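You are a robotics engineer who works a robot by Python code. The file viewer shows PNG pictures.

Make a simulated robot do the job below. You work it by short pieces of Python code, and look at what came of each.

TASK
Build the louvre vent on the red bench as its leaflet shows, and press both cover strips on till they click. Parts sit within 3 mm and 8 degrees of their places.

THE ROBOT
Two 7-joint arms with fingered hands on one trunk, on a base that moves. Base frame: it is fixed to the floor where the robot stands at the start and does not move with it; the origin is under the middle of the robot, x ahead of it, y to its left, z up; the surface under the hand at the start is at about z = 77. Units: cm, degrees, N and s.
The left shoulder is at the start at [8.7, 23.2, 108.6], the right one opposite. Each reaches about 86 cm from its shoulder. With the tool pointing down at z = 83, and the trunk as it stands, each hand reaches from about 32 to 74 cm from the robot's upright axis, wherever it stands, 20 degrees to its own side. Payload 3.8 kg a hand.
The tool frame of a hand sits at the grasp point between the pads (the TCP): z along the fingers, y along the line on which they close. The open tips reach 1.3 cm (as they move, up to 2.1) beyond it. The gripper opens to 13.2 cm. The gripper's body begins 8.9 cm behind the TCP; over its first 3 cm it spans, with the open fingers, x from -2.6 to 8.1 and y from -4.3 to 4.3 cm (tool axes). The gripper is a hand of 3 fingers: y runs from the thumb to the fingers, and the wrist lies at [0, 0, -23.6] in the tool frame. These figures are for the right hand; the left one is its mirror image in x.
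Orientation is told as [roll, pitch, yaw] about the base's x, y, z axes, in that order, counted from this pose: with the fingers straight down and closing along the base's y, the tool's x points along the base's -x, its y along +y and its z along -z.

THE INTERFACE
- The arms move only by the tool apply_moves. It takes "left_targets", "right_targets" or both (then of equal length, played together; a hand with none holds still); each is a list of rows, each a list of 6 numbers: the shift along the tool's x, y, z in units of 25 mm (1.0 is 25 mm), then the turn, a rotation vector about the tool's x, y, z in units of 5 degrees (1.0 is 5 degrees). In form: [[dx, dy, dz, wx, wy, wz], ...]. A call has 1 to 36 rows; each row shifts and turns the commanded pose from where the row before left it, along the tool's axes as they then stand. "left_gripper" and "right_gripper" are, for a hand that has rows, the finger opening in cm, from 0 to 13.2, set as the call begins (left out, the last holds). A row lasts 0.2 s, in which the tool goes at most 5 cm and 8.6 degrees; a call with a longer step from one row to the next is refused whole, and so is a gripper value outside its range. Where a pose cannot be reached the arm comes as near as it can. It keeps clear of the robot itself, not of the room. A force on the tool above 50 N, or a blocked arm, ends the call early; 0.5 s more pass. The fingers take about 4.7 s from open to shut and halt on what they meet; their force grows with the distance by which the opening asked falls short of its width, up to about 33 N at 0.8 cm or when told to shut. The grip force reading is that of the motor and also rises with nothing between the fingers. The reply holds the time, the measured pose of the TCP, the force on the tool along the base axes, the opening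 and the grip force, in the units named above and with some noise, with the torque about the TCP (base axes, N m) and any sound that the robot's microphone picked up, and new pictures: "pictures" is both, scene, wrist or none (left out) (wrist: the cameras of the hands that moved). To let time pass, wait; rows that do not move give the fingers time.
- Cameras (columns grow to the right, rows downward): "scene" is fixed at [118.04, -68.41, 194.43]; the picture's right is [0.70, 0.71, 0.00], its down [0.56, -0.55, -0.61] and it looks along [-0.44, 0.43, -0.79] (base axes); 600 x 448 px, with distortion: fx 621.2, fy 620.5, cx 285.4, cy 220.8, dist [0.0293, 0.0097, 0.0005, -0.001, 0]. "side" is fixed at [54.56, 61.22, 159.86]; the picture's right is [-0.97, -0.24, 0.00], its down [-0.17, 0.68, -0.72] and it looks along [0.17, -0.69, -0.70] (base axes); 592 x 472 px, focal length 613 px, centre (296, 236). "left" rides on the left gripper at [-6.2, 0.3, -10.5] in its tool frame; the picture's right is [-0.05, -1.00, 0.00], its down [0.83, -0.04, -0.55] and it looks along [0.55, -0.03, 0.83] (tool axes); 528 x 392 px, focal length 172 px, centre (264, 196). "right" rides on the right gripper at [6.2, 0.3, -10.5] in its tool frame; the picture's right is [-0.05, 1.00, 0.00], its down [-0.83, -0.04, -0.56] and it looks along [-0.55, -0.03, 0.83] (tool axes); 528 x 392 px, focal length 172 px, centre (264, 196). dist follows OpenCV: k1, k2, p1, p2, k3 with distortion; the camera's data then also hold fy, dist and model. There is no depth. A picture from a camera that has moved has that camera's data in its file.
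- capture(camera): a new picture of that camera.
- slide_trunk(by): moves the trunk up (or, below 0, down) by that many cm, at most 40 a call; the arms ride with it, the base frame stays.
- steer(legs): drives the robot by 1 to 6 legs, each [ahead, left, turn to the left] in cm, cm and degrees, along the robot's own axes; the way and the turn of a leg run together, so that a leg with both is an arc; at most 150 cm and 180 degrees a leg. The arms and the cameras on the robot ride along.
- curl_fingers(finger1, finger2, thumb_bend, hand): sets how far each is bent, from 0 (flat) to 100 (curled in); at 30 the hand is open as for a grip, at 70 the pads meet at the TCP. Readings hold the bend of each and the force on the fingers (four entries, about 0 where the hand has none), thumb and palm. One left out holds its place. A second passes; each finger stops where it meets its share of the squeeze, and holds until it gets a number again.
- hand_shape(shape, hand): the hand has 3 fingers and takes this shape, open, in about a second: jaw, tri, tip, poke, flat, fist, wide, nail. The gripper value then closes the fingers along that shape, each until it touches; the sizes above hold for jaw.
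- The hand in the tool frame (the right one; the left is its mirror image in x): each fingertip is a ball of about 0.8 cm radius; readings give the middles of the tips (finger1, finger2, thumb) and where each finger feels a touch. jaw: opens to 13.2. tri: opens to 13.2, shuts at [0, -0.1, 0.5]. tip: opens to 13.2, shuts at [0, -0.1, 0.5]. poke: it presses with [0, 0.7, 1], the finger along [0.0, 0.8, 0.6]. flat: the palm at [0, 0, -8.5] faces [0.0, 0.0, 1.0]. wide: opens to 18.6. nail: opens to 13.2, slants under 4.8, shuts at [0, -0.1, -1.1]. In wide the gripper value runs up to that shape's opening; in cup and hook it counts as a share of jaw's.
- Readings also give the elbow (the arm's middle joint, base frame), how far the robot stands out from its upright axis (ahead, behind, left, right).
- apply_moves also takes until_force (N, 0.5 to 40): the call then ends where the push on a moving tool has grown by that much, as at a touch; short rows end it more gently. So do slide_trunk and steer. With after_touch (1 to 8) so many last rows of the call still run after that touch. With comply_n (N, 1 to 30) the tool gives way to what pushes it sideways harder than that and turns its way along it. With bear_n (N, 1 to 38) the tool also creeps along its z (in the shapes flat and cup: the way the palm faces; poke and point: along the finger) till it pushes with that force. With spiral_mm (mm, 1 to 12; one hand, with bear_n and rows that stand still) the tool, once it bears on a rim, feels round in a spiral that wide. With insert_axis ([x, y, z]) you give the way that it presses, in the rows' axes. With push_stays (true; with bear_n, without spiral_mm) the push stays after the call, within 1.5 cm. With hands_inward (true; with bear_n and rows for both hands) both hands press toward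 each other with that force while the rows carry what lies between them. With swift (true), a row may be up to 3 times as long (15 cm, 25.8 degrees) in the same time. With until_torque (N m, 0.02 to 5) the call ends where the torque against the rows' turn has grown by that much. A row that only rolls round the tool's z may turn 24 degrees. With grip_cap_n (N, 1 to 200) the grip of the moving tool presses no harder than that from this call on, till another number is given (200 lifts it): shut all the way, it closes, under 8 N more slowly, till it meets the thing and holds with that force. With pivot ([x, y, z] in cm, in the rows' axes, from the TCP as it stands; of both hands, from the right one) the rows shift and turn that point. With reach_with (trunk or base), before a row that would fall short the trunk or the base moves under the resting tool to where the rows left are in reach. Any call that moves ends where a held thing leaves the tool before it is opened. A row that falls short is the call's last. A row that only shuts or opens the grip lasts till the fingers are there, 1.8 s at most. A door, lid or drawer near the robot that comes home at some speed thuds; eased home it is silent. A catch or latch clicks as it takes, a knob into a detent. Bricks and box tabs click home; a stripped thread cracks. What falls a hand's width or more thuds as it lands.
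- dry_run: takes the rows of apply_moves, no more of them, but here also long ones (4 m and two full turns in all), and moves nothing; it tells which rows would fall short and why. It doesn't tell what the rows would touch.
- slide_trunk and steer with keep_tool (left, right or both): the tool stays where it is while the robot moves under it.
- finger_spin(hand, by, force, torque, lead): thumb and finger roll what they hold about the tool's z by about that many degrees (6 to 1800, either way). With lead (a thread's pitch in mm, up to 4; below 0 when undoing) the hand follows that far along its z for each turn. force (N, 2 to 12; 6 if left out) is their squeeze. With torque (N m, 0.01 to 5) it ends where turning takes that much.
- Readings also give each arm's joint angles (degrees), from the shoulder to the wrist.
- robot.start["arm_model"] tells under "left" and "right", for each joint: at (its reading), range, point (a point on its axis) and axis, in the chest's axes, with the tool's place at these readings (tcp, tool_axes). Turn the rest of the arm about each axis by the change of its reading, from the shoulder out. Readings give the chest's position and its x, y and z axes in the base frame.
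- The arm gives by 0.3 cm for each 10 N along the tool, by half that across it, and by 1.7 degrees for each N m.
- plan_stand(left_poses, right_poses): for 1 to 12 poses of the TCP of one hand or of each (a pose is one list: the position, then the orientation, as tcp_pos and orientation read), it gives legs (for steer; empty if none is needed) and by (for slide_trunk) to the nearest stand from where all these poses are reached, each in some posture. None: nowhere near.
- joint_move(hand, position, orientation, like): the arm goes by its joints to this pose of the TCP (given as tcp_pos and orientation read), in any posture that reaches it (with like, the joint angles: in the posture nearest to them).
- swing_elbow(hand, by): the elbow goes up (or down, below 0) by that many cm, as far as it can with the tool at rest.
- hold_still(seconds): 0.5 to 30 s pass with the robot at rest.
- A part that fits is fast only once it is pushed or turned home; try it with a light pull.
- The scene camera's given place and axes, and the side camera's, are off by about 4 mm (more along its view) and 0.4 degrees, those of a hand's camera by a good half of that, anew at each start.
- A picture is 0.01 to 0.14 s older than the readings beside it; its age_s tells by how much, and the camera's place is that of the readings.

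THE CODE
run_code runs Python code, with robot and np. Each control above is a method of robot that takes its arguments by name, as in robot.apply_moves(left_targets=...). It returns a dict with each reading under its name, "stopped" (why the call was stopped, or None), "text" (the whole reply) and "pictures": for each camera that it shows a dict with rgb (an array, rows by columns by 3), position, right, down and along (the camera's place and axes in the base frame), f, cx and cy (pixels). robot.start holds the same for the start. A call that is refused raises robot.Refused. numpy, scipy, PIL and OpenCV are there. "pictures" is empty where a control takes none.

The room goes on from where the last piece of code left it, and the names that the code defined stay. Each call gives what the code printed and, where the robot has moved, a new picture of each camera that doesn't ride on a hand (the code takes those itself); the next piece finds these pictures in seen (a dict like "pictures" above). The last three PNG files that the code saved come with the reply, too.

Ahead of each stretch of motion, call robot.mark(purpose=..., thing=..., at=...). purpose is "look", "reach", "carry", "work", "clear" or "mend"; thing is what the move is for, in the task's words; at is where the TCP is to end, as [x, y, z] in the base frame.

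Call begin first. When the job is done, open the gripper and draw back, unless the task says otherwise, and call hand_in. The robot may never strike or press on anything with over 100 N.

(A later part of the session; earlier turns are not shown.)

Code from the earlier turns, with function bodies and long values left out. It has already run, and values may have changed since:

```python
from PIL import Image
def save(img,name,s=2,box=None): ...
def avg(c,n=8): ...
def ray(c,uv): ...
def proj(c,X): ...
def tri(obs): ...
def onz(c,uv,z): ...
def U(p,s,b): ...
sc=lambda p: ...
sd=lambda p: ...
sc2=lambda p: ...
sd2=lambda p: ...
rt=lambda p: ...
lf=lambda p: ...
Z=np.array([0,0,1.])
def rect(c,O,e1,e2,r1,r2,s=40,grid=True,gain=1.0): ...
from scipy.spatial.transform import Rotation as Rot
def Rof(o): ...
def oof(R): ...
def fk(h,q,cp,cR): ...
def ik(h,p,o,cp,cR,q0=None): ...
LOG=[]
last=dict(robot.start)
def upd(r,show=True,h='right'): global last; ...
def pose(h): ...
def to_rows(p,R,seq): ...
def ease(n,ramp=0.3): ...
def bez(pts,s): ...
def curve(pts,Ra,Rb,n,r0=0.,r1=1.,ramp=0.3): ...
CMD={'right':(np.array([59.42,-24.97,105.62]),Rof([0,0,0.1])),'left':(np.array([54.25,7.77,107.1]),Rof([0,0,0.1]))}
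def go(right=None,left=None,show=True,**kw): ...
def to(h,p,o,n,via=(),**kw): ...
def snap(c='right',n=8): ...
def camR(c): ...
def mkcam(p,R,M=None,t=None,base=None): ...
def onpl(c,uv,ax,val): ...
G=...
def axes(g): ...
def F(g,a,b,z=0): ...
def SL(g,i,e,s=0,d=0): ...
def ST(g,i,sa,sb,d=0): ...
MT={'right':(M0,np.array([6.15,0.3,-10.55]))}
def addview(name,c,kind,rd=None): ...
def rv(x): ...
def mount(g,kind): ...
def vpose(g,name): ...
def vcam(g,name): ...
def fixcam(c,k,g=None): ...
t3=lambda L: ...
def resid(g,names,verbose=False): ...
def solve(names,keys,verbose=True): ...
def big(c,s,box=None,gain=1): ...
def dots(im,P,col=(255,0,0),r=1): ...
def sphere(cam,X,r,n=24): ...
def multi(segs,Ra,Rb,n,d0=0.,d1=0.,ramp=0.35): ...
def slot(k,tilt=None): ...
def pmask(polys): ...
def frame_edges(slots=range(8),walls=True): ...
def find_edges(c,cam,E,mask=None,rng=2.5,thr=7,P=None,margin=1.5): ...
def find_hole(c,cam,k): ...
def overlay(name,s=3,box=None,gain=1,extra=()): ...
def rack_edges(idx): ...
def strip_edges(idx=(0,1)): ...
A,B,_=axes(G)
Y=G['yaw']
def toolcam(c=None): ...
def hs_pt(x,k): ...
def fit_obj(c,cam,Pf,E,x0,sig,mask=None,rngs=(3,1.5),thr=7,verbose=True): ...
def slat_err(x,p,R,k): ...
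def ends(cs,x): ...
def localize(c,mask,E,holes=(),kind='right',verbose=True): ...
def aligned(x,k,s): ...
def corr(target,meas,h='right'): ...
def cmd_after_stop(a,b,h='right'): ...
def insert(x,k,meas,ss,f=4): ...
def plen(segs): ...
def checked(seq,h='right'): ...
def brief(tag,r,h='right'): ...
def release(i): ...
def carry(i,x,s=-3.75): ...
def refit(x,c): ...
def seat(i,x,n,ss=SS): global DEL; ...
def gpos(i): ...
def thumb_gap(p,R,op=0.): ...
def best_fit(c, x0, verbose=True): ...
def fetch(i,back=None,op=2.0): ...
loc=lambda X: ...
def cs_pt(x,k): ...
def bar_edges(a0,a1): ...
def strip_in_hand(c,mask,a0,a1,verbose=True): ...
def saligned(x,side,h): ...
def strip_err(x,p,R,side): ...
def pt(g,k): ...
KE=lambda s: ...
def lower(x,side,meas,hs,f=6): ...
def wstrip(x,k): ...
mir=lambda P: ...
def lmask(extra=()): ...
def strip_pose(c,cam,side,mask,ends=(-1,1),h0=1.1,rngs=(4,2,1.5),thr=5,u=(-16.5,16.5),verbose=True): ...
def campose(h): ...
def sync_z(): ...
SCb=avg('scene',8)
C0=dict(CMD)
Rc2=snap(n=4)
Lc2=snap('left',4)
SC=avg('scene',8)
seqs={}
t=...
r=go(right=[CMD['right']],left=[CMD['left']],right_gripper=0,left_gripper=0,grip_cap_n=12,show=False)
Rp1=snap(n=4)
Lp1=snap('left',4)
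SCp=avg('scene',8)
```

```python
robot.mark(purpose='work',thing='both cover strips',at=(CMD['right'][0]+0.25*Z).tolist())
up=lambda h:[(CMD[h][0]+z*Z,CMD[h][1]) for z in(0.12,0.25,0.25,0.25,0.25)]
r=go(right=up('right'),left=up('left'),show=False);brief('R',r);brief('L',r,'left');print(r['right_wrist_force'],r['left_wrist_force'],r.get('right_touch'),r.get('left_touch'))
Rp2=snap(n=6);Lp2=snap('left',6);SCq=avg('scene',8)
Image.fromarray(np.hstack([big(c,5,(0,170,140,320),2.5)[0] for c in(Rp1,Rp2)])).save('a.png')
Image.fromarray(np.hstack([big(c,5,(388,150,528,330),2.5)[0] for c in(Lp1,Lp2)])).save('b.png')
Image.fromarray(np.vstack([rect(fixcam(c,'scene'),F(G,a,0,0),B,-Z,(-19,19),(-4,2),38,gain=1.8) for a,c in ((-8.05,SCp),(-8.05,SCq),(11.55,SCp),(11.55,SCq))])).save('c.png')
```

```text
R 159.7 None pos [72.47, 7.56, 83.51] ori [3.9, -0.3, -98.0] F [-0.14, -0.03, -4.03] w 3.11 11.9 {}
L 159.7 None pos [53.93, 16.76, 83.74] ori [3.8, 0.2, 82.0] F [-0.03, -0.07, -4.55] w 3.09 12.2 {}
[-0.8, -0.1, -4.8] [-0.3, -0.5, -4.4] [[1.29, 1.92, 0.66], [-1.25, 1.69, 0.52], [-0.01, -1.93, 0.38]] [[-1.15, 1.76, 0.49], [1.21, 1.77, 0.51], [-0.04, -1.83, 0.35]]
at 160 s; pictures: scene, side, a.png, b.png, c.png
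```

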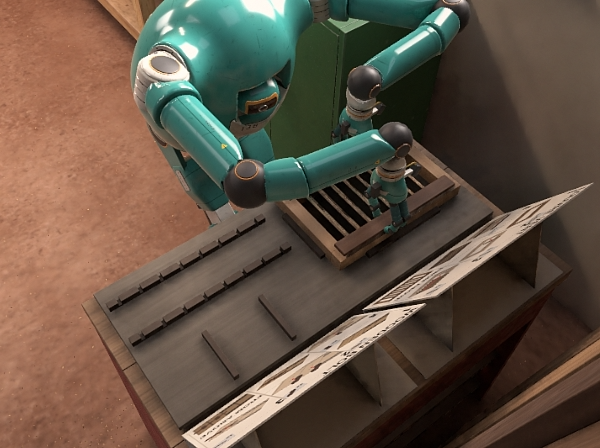

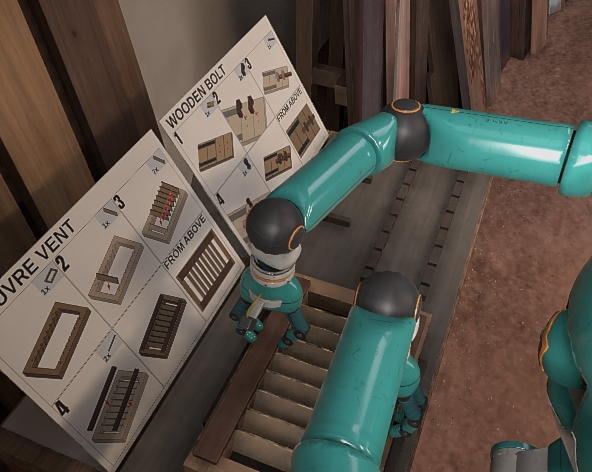

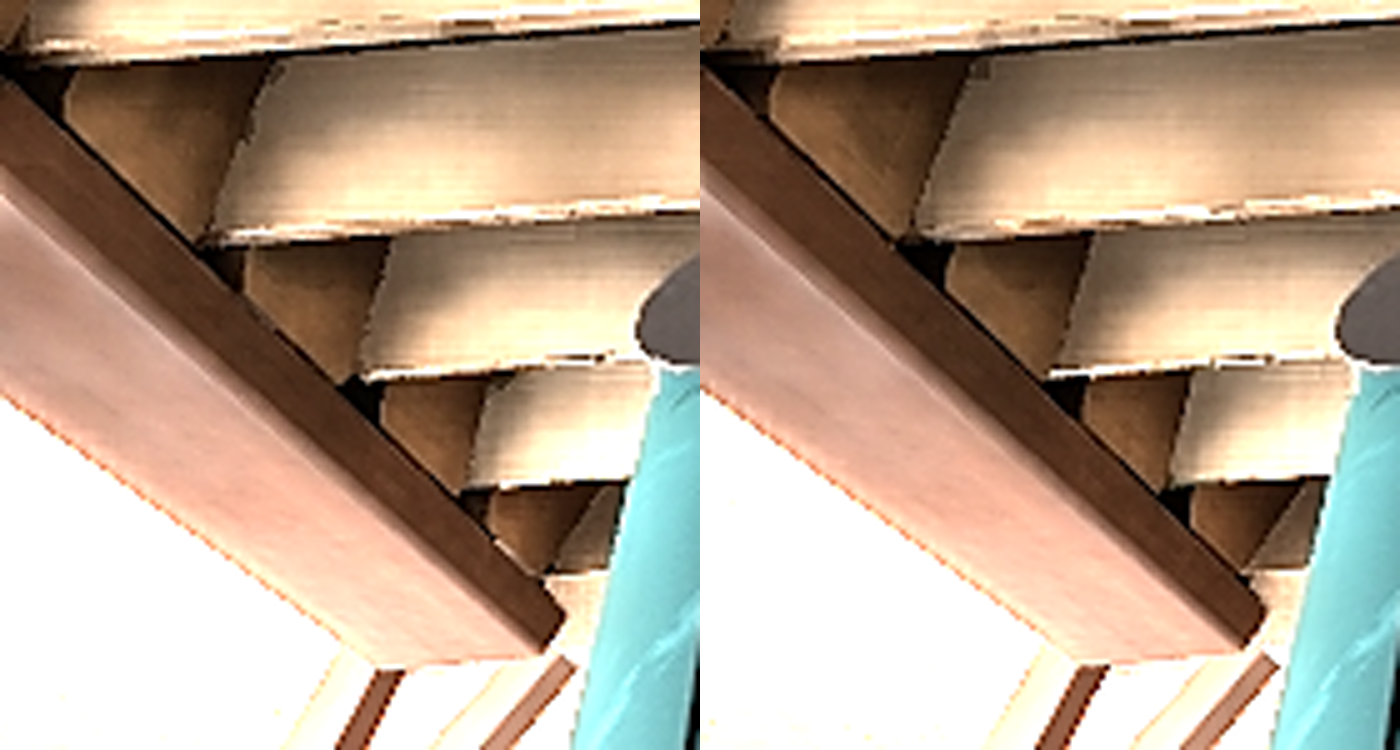

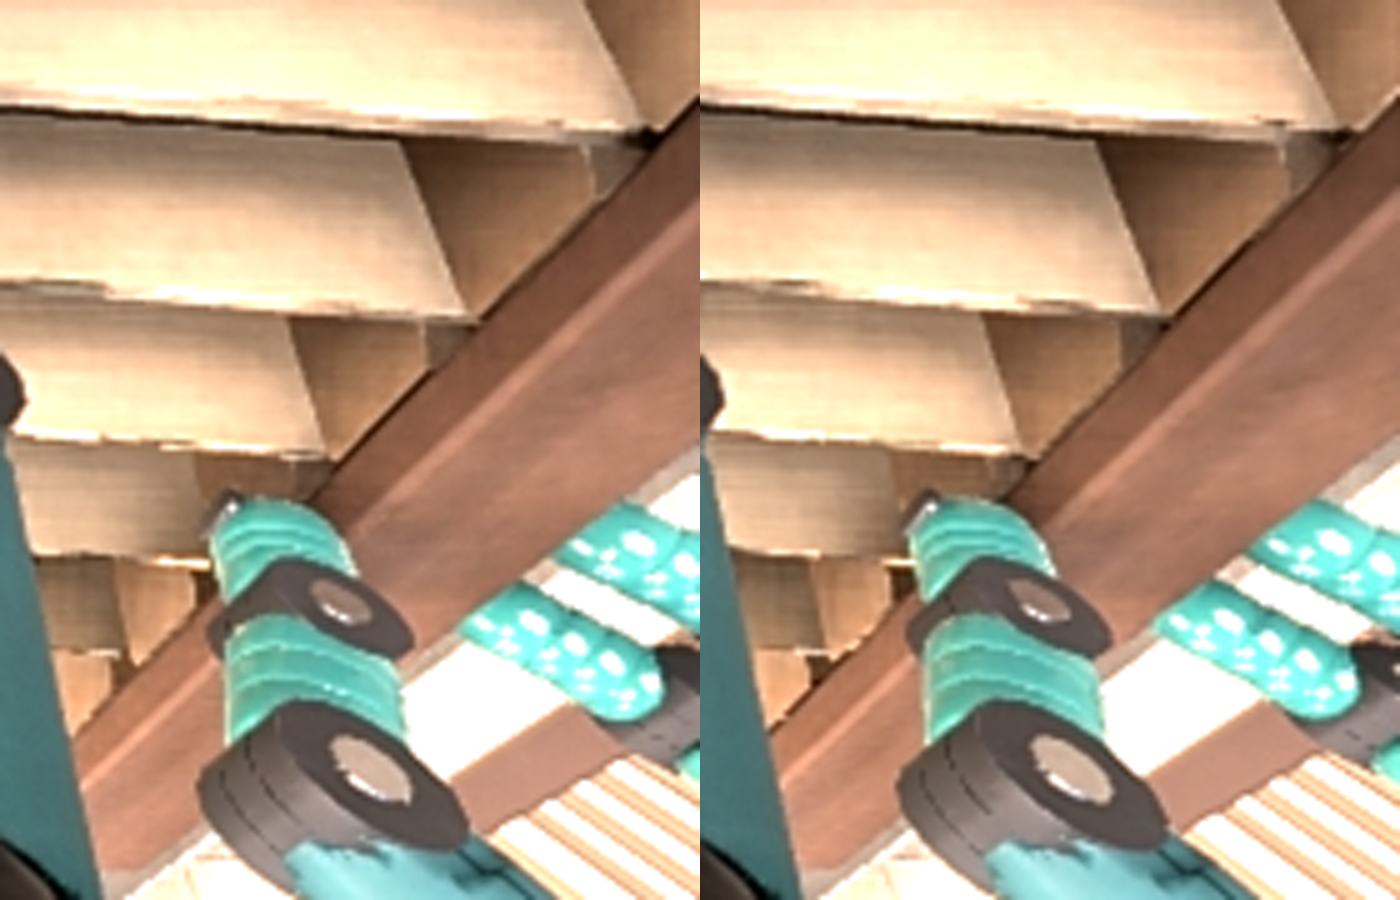

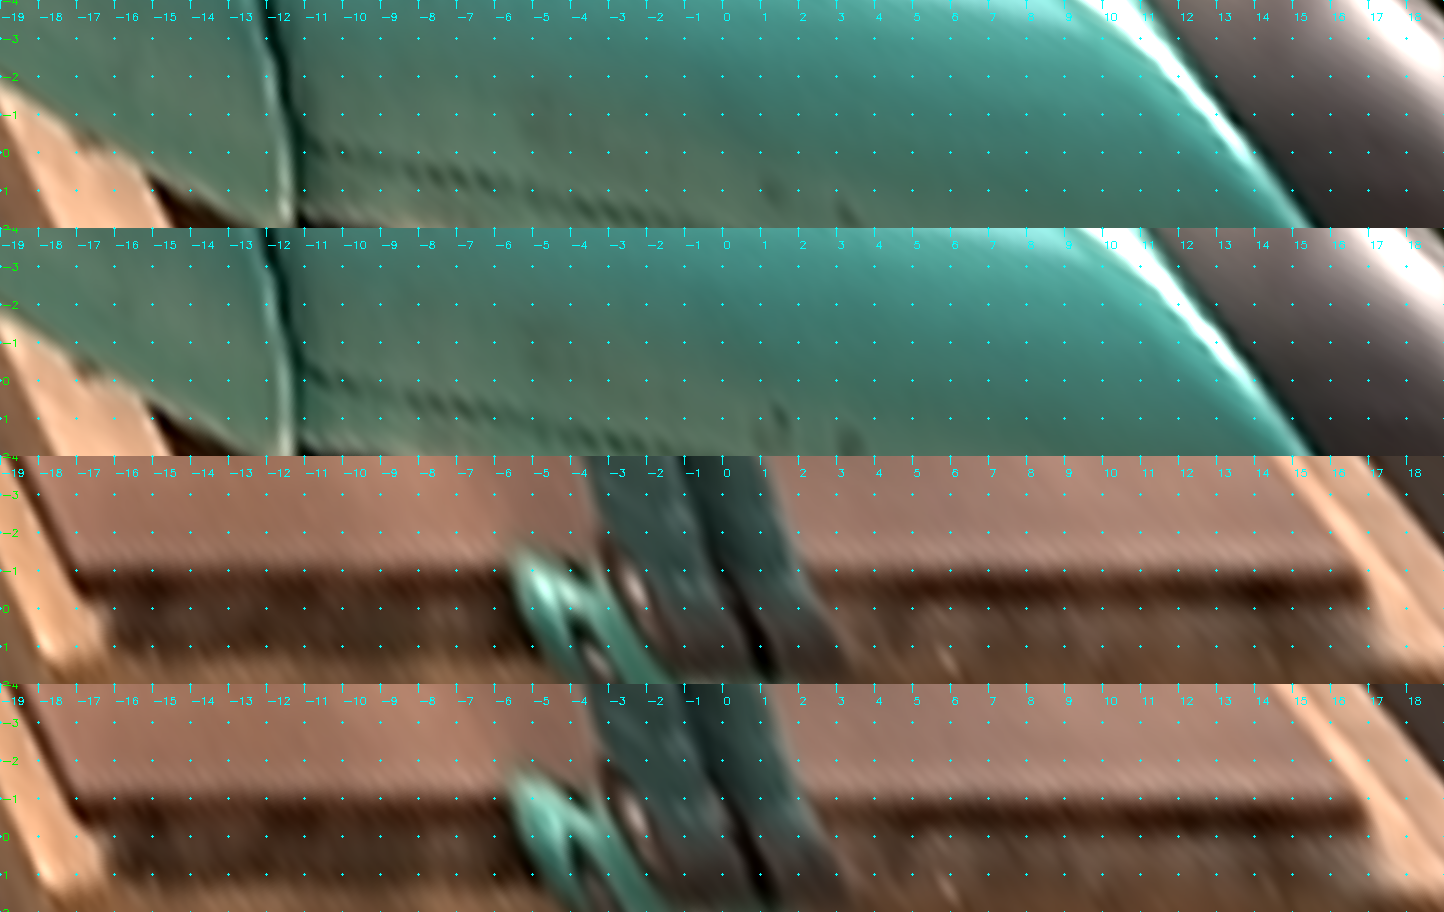

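```python
tr=np.array([58.,-22,98]);tl=np.array([50.,50,98])
robot.mark(purpose='clear',thing='louvre vent',at=tr.tolist())
r=go(right=[CMD['right']],left=[CMD['left']],right_gripper=5.2,left_gripper=5.2,show=False);brief('R',r);brief('L',r,'left')
assert r['right_grip_width']>4.5 and r['left_grip_width']>4.5
seqs={}
for h,t_,o in(('right',tr,[0,0,Y-90]),('left',tl,[0,0,Y+90])):
    p,R=CMD[h];seqs[h]=multi([[p,p+2.5*Z],[p+2.5*Z,p+12*Z,t_]],R,Rof(o),15,d0=2)
t=robot.dry_run(left_targets=to_rows(*CMD['left'],seqs['left']),right_targets=to_rows(*CMD['right'],seqs['right']))['text'];assert 'every row is in reach' in t,t
r=go(right=seqs['right'],left=seqs['left'],right_gripper=13.2,left_gripper=13.2,show=False);brief('R',r);brief('L',r,'left')
SC=avg('scene',10);SD=avg('side',10);Le=snap('left',6)
save(SC['rgb'],'a.png',6,(265,115,475,285))
Image.fromarray(rect(fixcam(SC,'scene'),F(G,0,0,0.9),B,A,(-20,20),(-14,14),35,gain=1.3)).save('b.png')
save(np.clip(Le['f32']*1.5,0,255).astype(np.uint8),'c.png',5,(150,190,420,340))
for side in(-1,1): print(side,strip_pose(SC,fixcam(SC,'scene'),side,None,h0=0.9,rngs=(2,1.5)))
print([(l['time_s'],l['heard']) for l in LOG if 'heard' in l])
```

```text
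R 161.3 None pos [72.47, 7.56, 83.51] ori [3.9, -0.3, -98.0] F [-0.57, -0.27, -0.36] w 5.06 0.1 {}
L 161.3 None pos [53.94, 16.76, 83.74] ori [3.8, 0.2, 82.0] F [-0.24, 0.04, -0.51] w 5.03 0.1 {}
R 164.7 None pos [57.74, -21.93, 98.14] ori [0.0, -0.1, -97.8] F [-0.1, 0.0, 0.0] w 13.15 0.0 {}
L 164.7 None pos [50.01, 50.05, 98.03] ori [0.1, -0.2, 82.0] F [0.4, 0.6, 0.0] w 13.15 0.1 {}
   fit [(46, -0.54, 0.28), (49, 0.42, 0.13), (5, 0.12, 0.15), (3, -0.01, 0.14)]
-1 [-10.14  -0.02   0.61   0.     1.53   0.92]
   fit [(48, -0.06, 0.4), (52, -0.02, 0.07), (5, 0.07, 0.15), (5, -0.02, 0.08)]
1 [ 9.58 -0.01  0.57  0.    1.56  0.8 ]
[(148.2, 'snap'), (153.6, 'snap')]
at 165 s; pictures: scene, side, a.png, b.png, c.png
```

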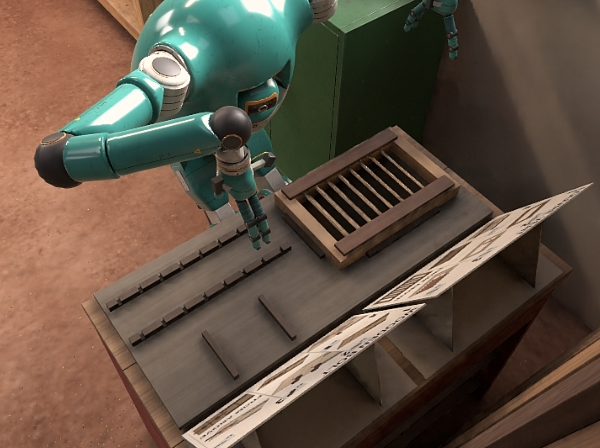

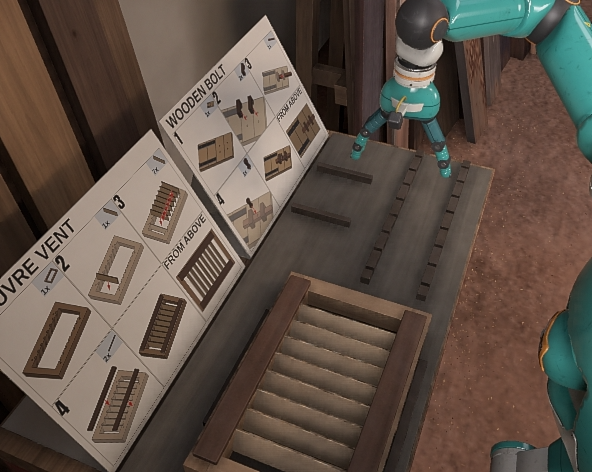

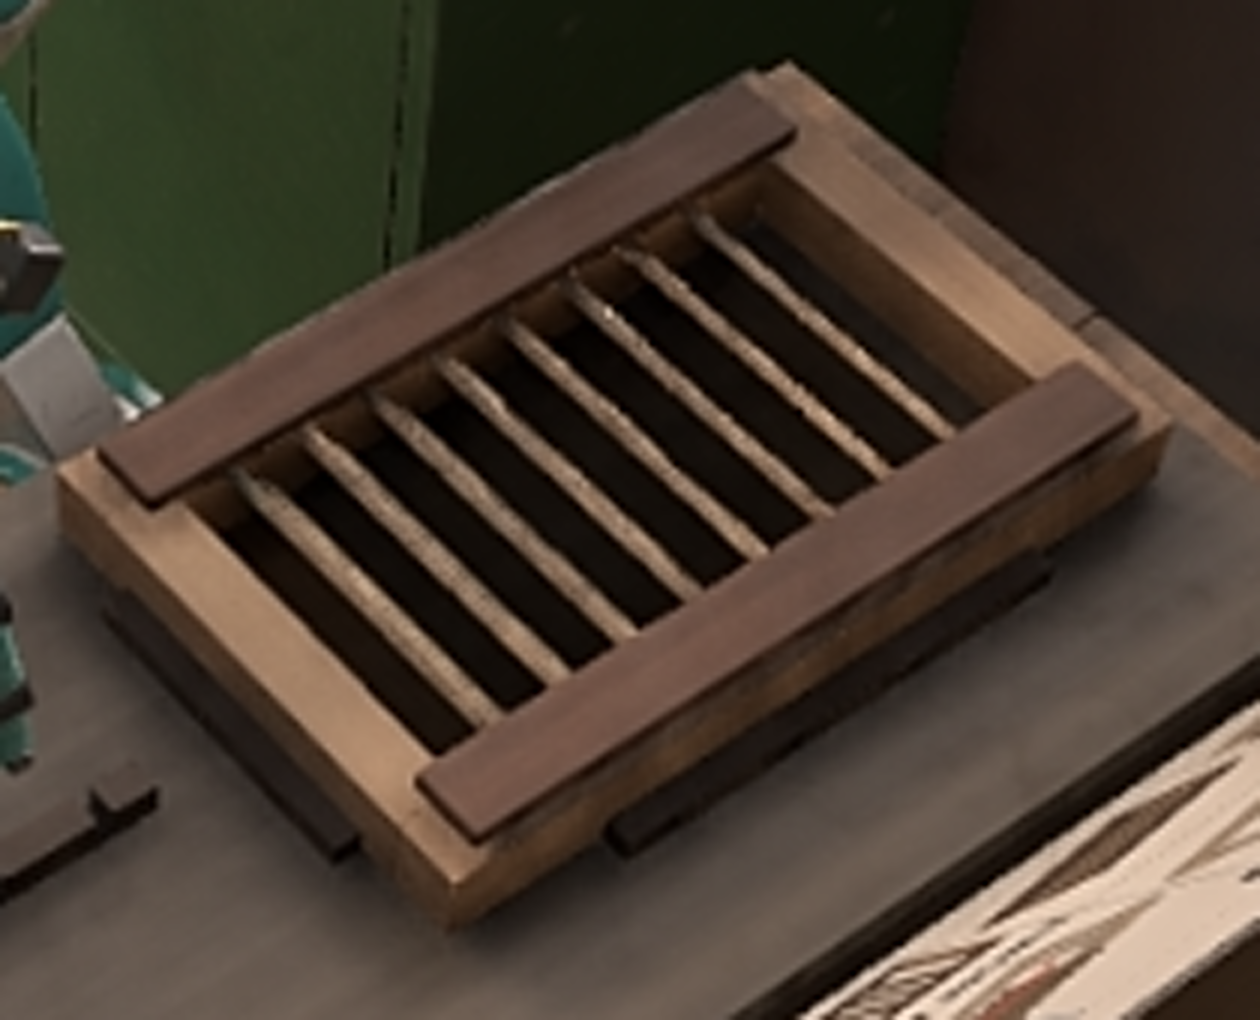

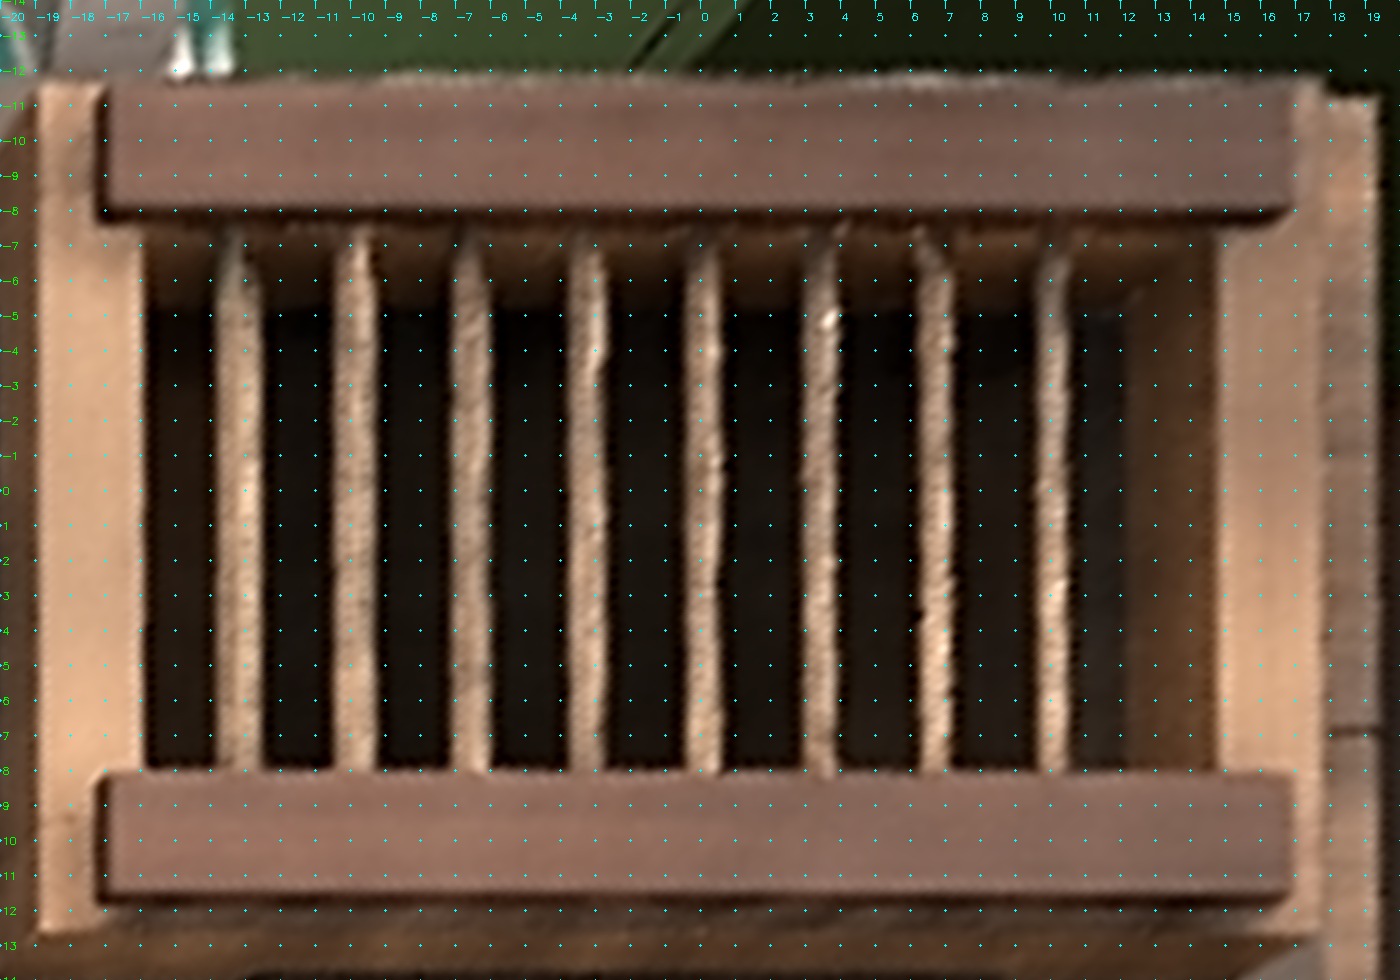

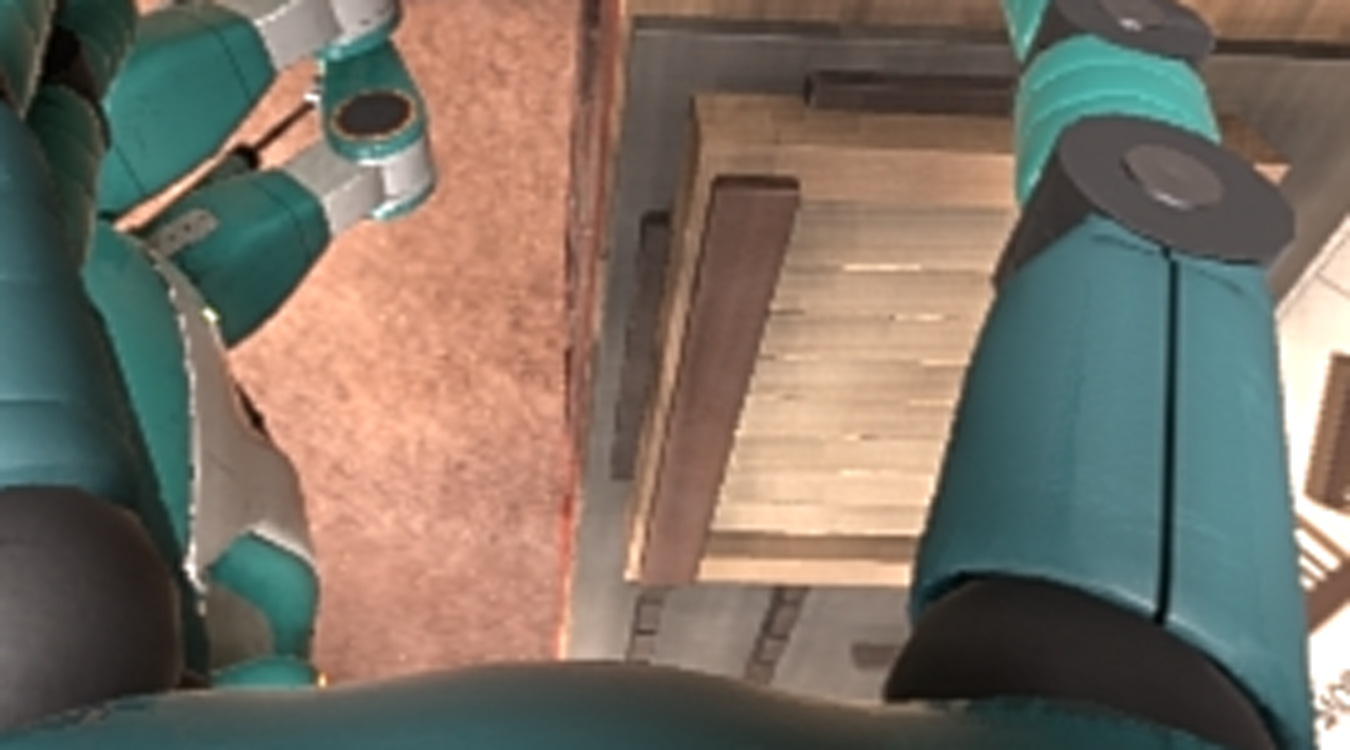

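Request:
hand_in()

```text
Handed in.
```

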